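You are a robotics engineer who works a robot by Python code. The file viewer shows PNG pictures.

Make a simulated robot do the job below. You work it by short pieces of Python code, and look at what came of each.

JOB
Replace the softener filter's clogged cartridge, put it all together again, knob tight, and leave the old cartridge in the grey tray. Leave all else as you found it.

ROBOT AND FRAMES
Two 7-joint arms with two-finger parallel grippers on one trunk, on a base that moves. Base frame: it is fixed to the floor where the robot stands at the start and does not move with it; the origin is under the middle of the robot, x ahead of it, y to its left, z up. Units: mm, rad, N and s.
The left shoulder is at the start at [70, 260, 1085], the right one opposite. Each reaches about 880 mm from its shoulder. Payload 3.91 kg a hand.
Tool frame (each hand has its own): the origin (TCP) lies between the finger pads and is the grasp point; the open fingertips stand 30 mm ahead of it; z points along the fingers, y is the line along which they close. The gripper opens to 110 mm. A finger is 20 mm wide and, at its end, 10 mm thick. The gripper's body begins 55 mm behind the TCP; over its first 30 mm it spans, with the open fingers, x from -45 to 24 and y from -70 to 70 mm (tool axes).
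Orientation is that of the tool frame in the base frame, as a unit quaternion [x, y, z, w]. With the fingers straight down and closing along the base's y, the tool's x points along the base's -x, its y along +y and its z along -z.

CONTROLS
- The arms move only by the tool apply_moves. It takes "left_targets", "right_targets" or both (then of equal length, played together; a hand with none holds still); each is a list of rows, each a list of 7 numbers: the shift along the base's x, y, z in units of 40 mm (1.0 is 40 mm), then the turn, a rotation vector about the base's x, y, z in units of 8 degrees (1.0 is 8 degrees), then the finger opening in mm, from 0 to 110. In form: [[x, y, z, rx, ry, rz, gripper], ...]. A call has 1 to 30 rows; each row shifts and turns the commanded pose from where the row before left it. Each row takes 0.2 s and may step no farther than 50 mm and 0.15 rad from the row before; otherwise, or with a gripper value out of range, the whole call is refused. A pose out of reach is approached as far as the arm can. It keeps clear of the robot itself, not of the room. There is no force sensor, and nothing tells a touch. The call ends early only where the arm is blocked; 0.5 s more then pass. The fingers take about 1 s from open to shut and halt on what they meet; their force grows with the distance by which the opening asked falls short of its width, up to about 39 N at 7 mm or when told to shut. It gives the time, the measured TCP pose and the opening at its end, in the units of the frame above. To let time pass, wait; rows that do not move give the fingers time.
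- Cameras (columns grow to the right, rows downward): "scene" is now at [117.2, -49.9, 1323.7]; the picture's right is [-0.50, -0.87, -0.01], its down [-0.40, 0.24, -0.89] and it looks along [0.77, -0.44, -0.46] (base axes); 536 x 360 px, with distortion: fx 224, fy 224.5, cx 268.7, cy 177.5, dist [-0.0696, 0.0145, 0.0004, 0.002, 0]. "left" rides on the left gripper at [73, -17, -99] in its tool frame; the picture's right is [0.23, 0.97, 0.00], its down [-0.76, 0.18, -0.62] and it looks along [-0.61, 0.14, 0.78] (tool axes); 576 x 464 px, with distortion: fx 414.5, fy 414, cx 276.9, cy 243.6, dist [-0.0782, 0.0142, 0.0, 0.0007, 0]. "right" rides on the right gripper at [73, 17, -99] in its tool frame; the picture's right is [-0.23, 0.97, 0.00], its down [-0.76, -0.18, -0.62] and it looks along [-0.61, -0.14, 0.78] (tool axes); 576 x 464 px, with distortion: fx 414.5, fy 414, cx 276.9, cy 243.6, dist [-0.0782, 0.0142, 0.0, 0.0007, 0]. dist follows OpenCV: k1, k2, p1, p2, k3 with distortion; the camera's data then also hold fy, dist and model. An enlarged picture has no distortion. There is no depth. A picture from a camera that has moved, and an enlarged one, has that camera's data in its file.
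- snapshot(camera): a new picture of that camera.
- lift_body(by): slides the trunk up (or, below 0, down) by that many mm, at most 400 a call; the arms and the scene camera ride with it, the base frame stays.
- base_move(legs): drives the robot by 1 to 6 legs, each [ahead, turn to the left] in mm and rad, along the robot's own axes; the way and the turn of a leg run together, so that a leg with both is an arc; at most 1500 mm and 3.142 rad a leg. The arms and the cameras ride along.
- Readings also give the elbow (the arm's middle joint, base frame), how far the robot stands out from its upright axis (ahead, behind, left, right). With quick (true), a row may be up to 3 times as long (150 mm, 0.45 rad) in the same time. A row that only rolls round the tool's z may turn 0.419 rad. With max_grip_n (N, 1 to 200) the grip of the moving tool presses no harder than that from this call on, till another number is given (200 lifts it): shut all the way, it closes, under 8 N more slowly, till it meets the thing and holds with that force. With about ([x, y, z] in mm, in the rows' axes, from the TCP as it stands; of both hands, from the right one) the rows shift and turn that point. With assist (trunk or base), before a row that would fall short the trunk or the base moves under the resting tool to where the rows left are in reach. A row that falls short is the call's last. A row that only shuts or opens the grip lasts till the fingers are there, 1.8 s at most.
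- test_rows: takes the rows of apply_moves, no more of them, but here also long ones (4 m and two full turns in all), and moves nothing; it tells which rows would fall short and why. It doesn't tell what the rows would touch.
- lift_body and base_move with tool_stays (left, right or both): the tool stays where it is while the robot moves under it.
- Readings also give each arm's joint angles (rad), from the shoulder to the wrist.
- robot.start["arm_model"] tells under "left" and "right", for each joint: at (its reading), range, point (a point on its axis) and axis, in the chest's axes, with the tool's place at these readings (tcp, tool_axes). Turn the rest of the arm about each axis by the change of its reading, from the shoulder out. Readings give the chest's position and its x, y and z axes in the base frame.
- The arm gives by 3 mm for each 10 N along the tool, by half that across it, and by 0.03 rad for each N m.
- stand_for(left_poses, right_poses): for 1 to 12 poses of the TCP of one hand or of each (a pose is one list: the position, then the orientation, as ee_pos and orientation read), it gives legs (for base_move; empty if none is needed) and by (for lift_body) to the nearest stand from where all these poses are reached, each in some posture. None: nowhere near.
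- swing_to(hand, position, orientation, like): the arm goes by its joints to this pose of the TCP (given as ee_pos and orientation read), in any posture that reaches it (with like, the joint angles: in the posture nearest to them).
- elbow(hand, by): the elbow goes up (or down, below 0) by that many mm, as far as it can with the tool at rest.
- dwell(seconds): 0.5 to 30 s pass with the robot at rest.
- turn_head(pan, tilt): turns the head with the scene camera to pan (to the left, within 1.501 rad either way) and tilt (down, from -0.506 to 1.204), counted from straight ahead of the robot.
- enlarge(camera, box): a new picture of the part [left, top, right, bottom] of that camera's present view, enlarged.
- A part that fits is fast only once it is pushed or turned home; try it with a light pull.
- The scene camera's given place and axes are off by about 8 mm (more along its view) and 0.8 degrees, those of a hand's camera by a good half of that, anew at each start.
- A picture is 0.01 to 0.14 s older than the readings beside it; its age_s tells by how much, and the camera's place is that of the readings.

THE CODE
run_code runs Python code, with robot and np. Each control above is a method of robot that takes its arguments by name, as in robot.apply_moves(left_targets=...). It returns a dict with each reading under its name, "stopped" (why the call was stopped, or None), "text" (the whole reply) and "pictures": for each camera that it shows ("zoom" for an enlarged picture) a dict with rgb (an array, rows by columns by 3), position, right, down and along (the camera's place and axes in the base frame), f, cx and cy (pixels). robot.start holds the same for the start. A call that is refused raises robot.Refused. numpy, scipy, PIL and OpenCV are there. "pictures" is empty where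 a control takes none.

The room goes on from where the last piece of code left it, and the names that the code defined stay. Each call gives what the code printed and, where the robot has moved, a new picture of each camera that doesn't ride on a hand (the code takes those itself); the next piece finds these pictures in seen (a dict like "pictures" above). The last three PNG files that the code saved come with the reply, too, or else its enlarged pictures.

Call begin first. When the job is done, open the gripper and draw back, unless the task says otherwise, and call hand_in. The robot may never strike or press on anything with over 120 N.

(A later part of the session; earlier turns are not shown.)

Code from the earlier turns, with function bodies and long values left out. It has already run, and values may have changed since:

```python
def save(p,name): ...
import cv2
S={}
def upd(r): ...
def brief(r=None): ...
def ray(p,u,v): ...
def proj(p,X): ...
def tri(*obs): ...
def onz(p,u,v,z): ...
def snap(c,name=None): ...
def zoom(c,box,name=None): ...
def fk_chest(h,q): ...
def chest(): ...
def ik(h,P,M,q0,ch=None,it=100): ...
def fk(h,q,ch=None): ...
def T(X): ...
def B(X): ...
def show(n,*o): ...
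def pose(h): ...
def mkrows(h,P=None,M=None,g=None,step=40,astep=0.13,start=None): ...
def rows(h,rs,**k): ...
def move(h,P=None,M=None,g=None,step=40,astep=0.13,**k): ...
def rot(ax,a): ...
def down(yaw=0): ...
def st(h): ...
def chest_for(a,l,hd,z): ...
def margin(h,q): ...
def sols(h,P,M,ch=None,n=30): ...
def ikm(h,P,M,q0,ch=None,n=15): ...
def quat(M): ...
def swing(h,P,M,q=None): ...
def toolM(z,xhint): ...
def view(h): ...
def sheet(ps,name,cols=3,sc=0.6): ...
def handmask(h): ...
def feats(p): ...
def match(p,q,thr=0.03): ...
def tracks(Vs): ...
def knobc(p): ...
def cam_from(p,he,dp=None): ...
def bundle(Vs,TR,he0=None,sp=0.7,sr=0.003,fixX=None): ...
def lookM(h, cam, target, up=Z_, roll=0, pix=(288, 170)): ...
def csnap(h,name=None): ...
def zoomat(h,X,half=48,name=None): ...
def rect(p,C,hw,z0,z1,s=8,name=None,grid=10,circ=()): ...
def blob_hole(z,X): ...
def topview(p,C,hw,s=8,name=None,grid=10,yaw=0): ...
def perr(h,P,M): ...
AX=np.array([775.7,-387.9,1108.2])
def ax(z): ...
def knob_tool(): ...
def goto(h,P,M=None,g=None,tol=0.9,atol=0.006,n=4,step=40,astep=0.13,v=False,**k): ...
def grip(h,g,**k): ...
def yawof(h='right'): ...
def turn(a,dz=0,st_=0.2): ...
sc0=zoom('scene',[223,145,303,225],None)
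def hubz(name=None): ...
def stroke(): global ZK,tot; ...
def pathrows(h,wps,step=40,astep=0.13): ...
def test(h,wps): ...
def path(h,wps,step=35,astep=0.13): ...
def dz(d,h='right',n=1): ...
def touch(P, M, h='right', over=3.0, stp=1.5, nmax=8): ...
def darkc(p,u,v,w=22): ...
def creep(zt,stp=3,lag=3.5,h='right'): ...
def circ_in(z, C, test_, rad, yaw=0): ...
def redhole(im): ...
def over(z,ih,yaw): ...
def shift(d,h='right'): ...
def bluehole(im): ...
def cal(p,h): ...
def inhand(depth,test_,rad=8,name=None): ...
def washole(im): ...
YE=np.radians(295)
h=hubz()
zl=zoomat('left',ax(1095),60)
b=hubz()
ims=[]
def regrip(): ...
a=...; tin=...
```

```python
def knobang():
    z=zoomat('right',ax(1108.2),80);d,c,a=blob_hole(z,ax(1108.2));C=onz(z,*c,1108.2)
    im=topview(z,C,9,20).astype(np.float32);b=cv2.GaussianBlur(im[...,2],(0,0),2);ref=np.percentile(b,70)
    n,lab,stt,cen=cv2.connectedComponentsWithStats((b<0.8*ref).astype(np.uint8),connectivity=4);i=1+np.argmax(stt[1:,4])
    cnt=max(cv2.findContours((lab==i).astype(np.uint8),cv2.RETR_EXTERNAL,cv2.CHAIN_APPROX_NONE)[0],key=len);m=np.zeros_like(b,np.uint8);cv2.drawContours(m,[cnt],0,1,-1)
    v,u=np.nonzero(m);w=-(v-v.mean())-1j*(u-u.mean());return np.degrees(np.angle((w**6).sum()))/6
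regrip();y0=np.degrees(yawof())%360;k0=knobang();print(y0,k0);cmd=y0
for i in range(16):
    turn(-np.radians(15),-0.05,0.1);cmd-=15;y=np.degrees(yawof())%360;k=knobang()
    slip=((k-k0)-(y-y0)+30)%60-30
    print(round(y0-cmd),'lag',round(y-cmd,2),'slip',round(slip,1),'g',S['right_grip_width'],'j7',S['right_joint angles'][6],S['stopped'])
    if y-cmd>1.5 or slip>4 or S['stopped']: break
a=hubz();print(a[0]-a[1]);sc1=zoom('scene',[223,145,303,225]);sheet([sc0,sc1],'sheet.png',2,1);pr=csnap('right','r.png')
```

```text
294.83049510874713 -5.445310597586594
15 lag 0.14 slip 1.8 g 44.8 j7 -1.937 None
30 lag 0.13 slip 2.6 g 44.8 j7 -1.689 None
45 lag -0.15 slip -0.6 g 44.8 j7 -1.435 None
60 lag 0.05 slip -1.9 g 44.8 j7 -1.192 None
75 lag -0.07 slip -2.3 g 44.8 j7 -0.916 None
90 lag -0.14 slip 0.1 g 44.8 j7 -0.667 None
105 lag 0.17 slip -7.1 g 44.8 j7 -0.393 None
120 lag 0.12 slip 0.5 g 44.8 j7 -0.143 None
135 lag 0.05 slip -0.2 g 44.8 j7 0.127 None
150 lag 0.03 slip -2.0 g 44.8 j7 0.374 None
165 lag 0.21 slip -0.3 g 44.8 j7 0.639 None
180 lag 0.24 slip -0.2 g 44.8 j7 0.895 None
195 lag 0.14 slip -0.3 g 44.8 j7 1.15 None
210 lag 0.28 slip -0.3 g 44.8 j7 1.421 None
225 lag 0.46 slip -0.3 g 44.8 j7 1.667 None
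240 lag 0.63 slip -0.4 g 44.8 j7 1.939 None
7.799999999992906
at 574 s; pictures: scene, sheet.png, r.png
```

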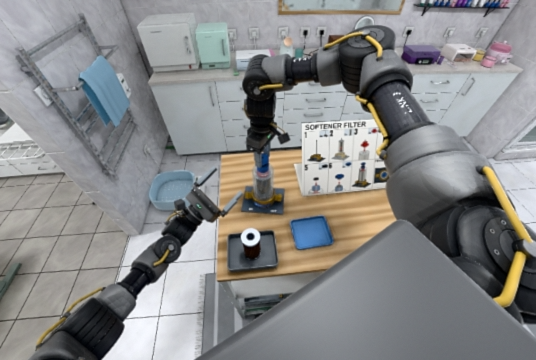

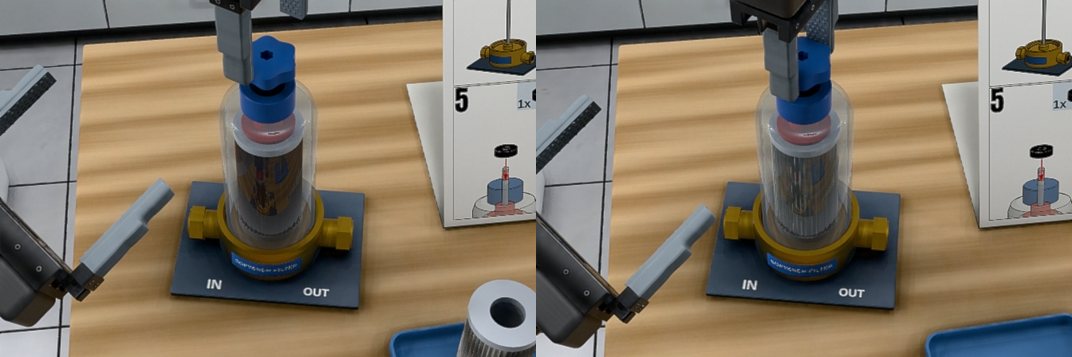

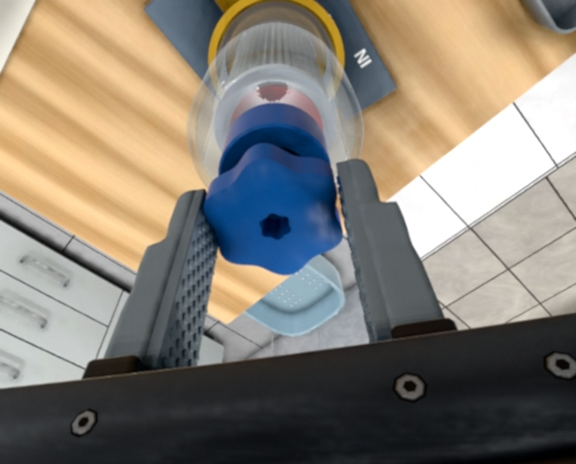

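```python
for i in range(8):
    turn(-np.radians(6),0,0.06);cmd-=6;y=(np.degrees(yawof())+90)%360-90;k=knobang()
    slip=((k-k0)-(y-y0)+30)%60-30
    print(round(y0-cmd),'lag',round(y-cmd,2),'knob',round(k,1),'slip',round(slip,1),'g',S['right_grip_width'],'j7',S['right_joint angles'][6],S['stopped'])
    if y-cmd>1.8 or slip>3 or S['stopped']: break
a=hubz();print(a[0]-a[1]);sc1=zoom('scene',[223,145,303,225]);sheet([sc0,sc1],'sheet.png',2,1);pr=csnap('right','r.png')
```

```text
246 lag 0.49 knob -11.6 slip -0.6 g 44.8 j7 2.042 None
252 lag 0.87 knob -17.4 slip -0.8 g 44.8 j7 2.136 None
258 lag 0.5 knob -23.9 slip -1.0 g 44.8 j7 2.265 None
264 lag 0.86 knob -29.2 slip -0.6 g 44.8 j7 2.358 None
270 lag 1.01 knob 25.3 slip -0.2 g 44.8 j7 2.459 None
276 lag 0.93 knob 19.8 slip 0.3 g 44.8 j7 2.555 None
282 lag 1.08 knob -17.9 slip 28.4 g 44.8 j7 2.658 None
7.899999999992815
at 579 s; pictures: scene, sheet.png, r.png
```

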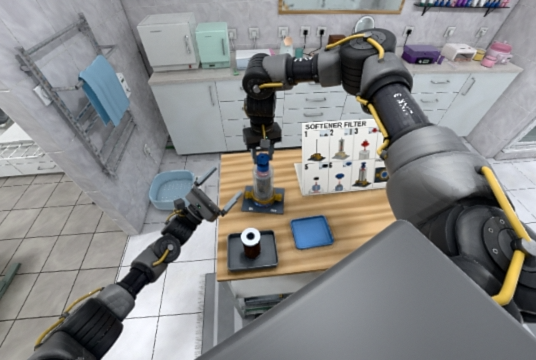

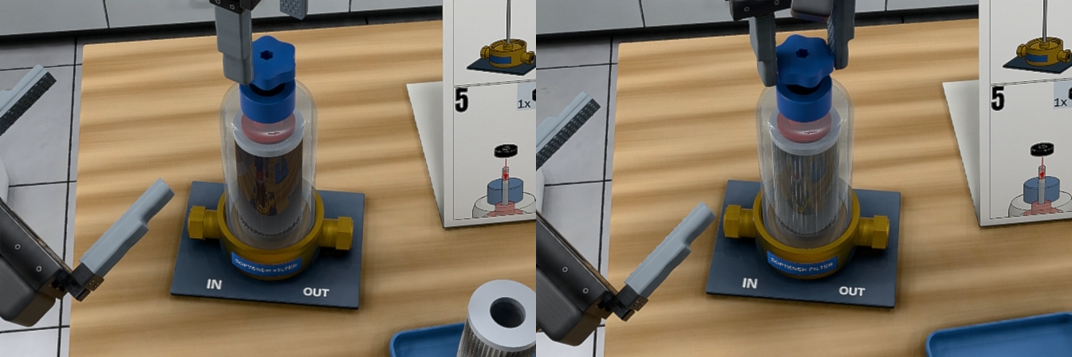

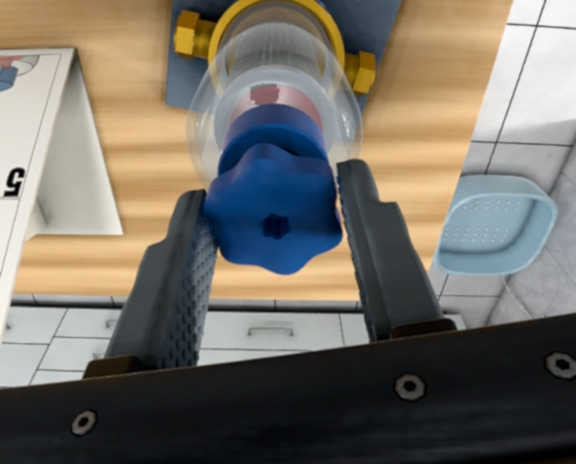

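```python
def knobrel():
    # lobe phase of the knob's outline in the tool frame
    p=csnap('right');P,M=p['tcp'];im=np.asarray(p['rgb']).astype(np.float32)
    th=np.radians(np.arange(130,231,2));rs=np.arange(15,28,0.1);out=[]
    for t in th:
        W=P+M[:,2]*15.5+np.outer(rs,M[:,0]*np.cos(t)+M[:,1]*np.sin(t));uv=proj(p,W).astype(np.float32)
        c=cv2.remap(im,uv[None,:,0],uv[None,:,1],cv2.INTER_LINEAR)[0];b=(c[:,2]-c[:,0])>45;out.append(rs[np.argmin(b)])
    out=np.array(out);A=np.stack([np.ones_like(th),np.cos(th),np.sin(th),np.cos(6*th),np.sin(6*th)],1);x=np.linalg.lstsq(A,out,rcond=None)[0]
    return np.degrees(np.arctan2(x[4],x[3]))/6
print('rel now',knobrel());ycur=np.degrees(yawof())
grip('right',70);yn=np.radians(ycur+120);turn(np.radians(119),0,0.3);goto('right',ax(1122),down(yn),n=3);grip('right',0)
y0=np.degrees(yawof())%360;r0=knobrel();cmd=y0;print(y0,r0)
for i in range(10):
    turn(-np.radians(6),0,0.06);cmd-=6;y=np.degrees(yawof())%360;rr=knobrel()
    print(round(y0-cmd),'lag',round(y-cmd,2),'slip',round(rr-r0,1),'g',S['right_grip_width'],S['stopped'])
    if y-cmd>1.7 or abs(rr-r0)>3 or S['stopped']: break
a=hubz();print(a[0]-a[1]);sc1=zoom('scene',[223,145,303,225]);sheet([sc0,sc1],'sheet.png',2,1);pr=csnap('right','r.png')
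```

```text
rel now 0.4021476615238005
134.14049022751206 1.2595592129577178
6 lag 0.59 slip -0.2 g 44.7 None
12 lag 0.97 slip -0.1 g 44.7 None
18 lag 1.12 slip -0.4 g 44.7 None
24 lag 0.88 slip -1.0 g 44.7 None
30 lag 0.72 slip -1.0 g 44.7 None
36 lag 0.77 slip -1.4 g 44.7 None
42 lag 0.7 slip -5.9 g 44.6 None
7.799999999992906
at 590 s; pictures: scene, sheet.png, r.png
```

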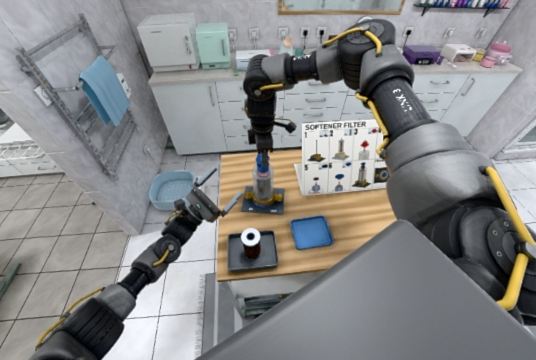

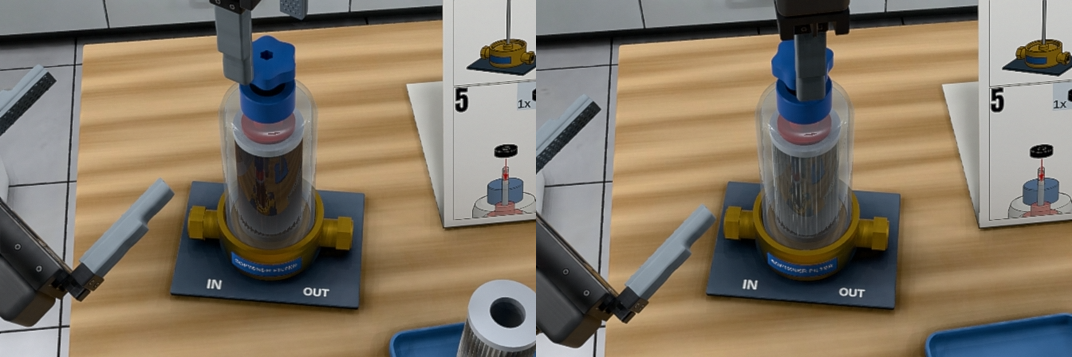

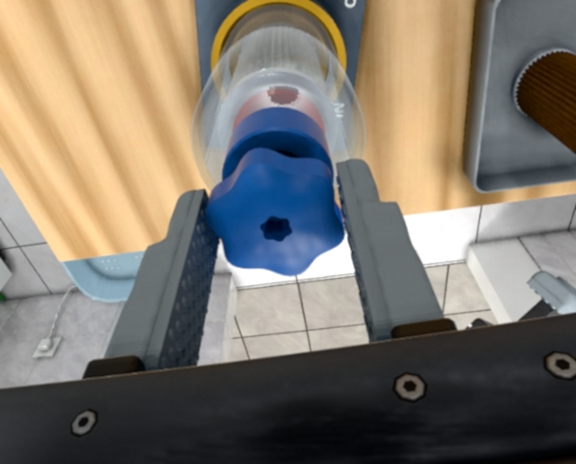

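```python
for i in range(2):
    turn(-np.radians(5),0,0.06);cmd-=5;y=np.degrees(yawof())%360;rr=knobrel()
    print(round(y0-cmd),'lag',round(y-cmd,2),'slip',round(rr-r0,1),'g',S['right_grip_width'],S['stopped'])
grip('right',80);print('after release',round(knobrel()-r0,1))
goto('right',ax(1160),None,step=10,n=0)
zr=zoomat('right',ax(1108),90);topview(zr,ax(1108),30,10,'t.png')
zl=zoomat('left',ax(1070),100);rect(zl,AX,50,1015,1120,8,'m1.png');
```

```text
47 lag 0.14 slip -10.5 g 44.3 None
52 lag 1.13 slip -14.6 g 43.4 None
after release -14.5
at 596 s; pictures: scene, t.png, m1.png
```

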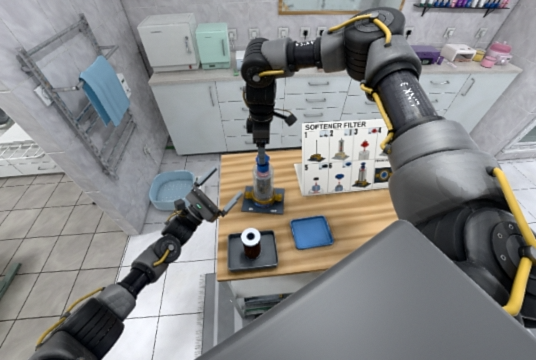

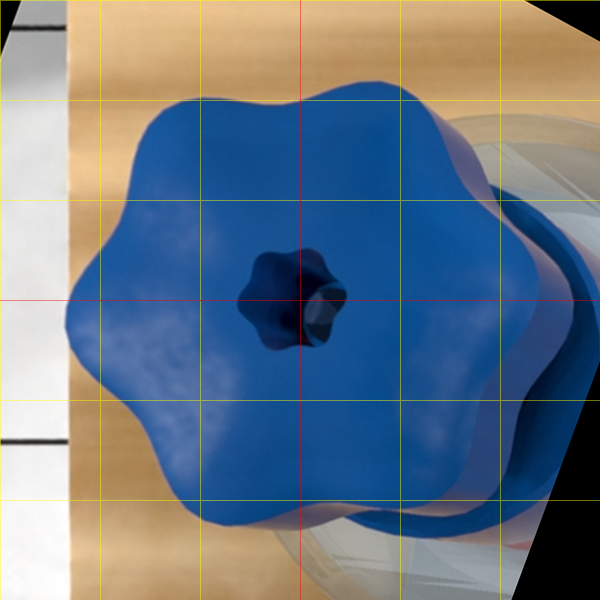

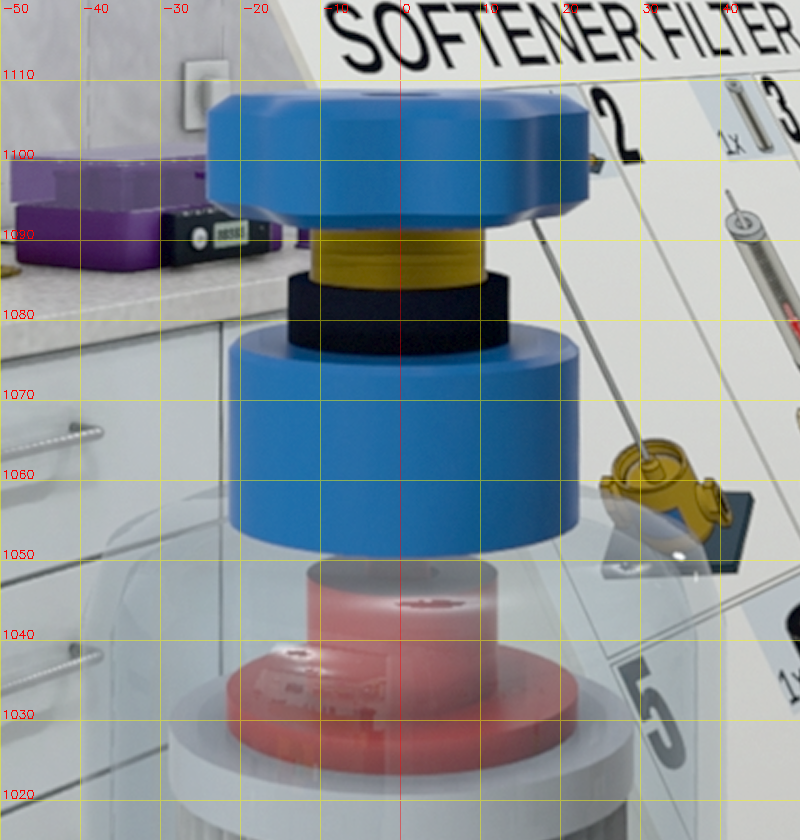

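```python
grip('right',110);path('right',[(ax(1240),None),(B([790,-170,1320]),down(0.9))],step=30)
P,M=lookM('left',B([640,340,1180]),B([760,-100,930]),pix=(288,180));move('left',P,M)
upd(robot.dwell(seconds=2));st('right');st('left')
pl=csnap('left','l.png');zs=zoom('scene',[205,115,425,285],'z1.png');zl=zoomat('left',ax(985),150,'z2.png')
```

```text
right T [ 791.045 -171.627 1321.   ] z_T [-0.003  0.    -1.   ] x_T [-0.625 -0.781  0.001] g 109.8 q [ 2.47   0.846 -2.344  1.958 -1.342  0.511  2.065] chest [185.5, -92.7, 1409.5] t 602.3
left T [ 669.546  243.526 1104.   ] z_T [ 0.281 -0.96   0.019] x_T [-0.235 -0.049  0.971] g 109.8 q [ 0.984  0.511 -1.515  1.33  -0.188  0.895 -2.487] chest [185.5, -92.7, 1409.5] t 602.3
at 602 s; pictures: scene, l.png, z1.png, z2.png
```

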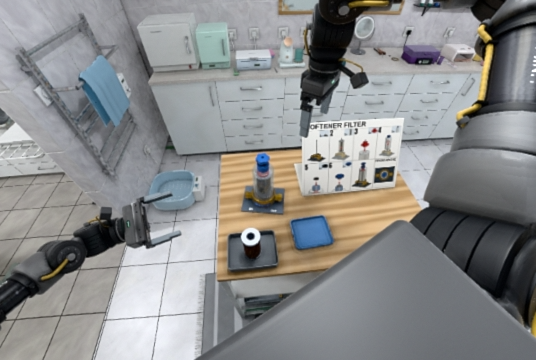

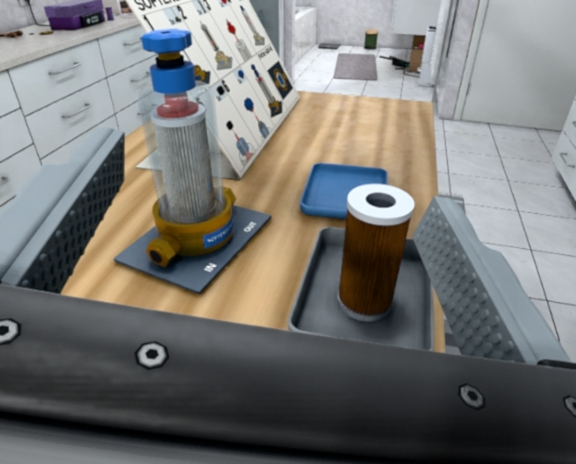

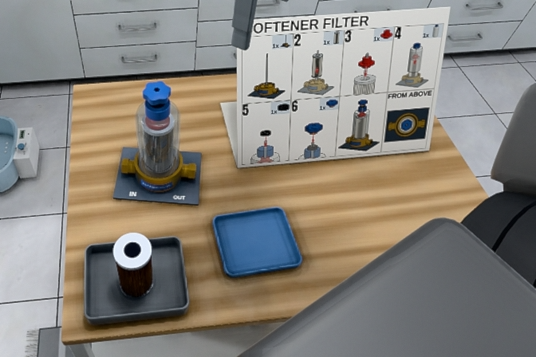

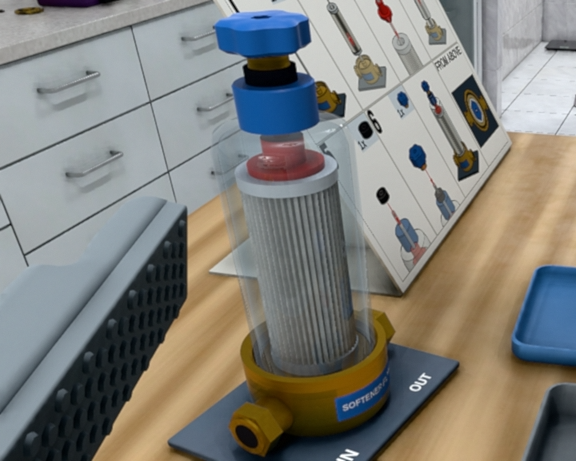

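Request:
hand_in()

```text
Handed in.
```

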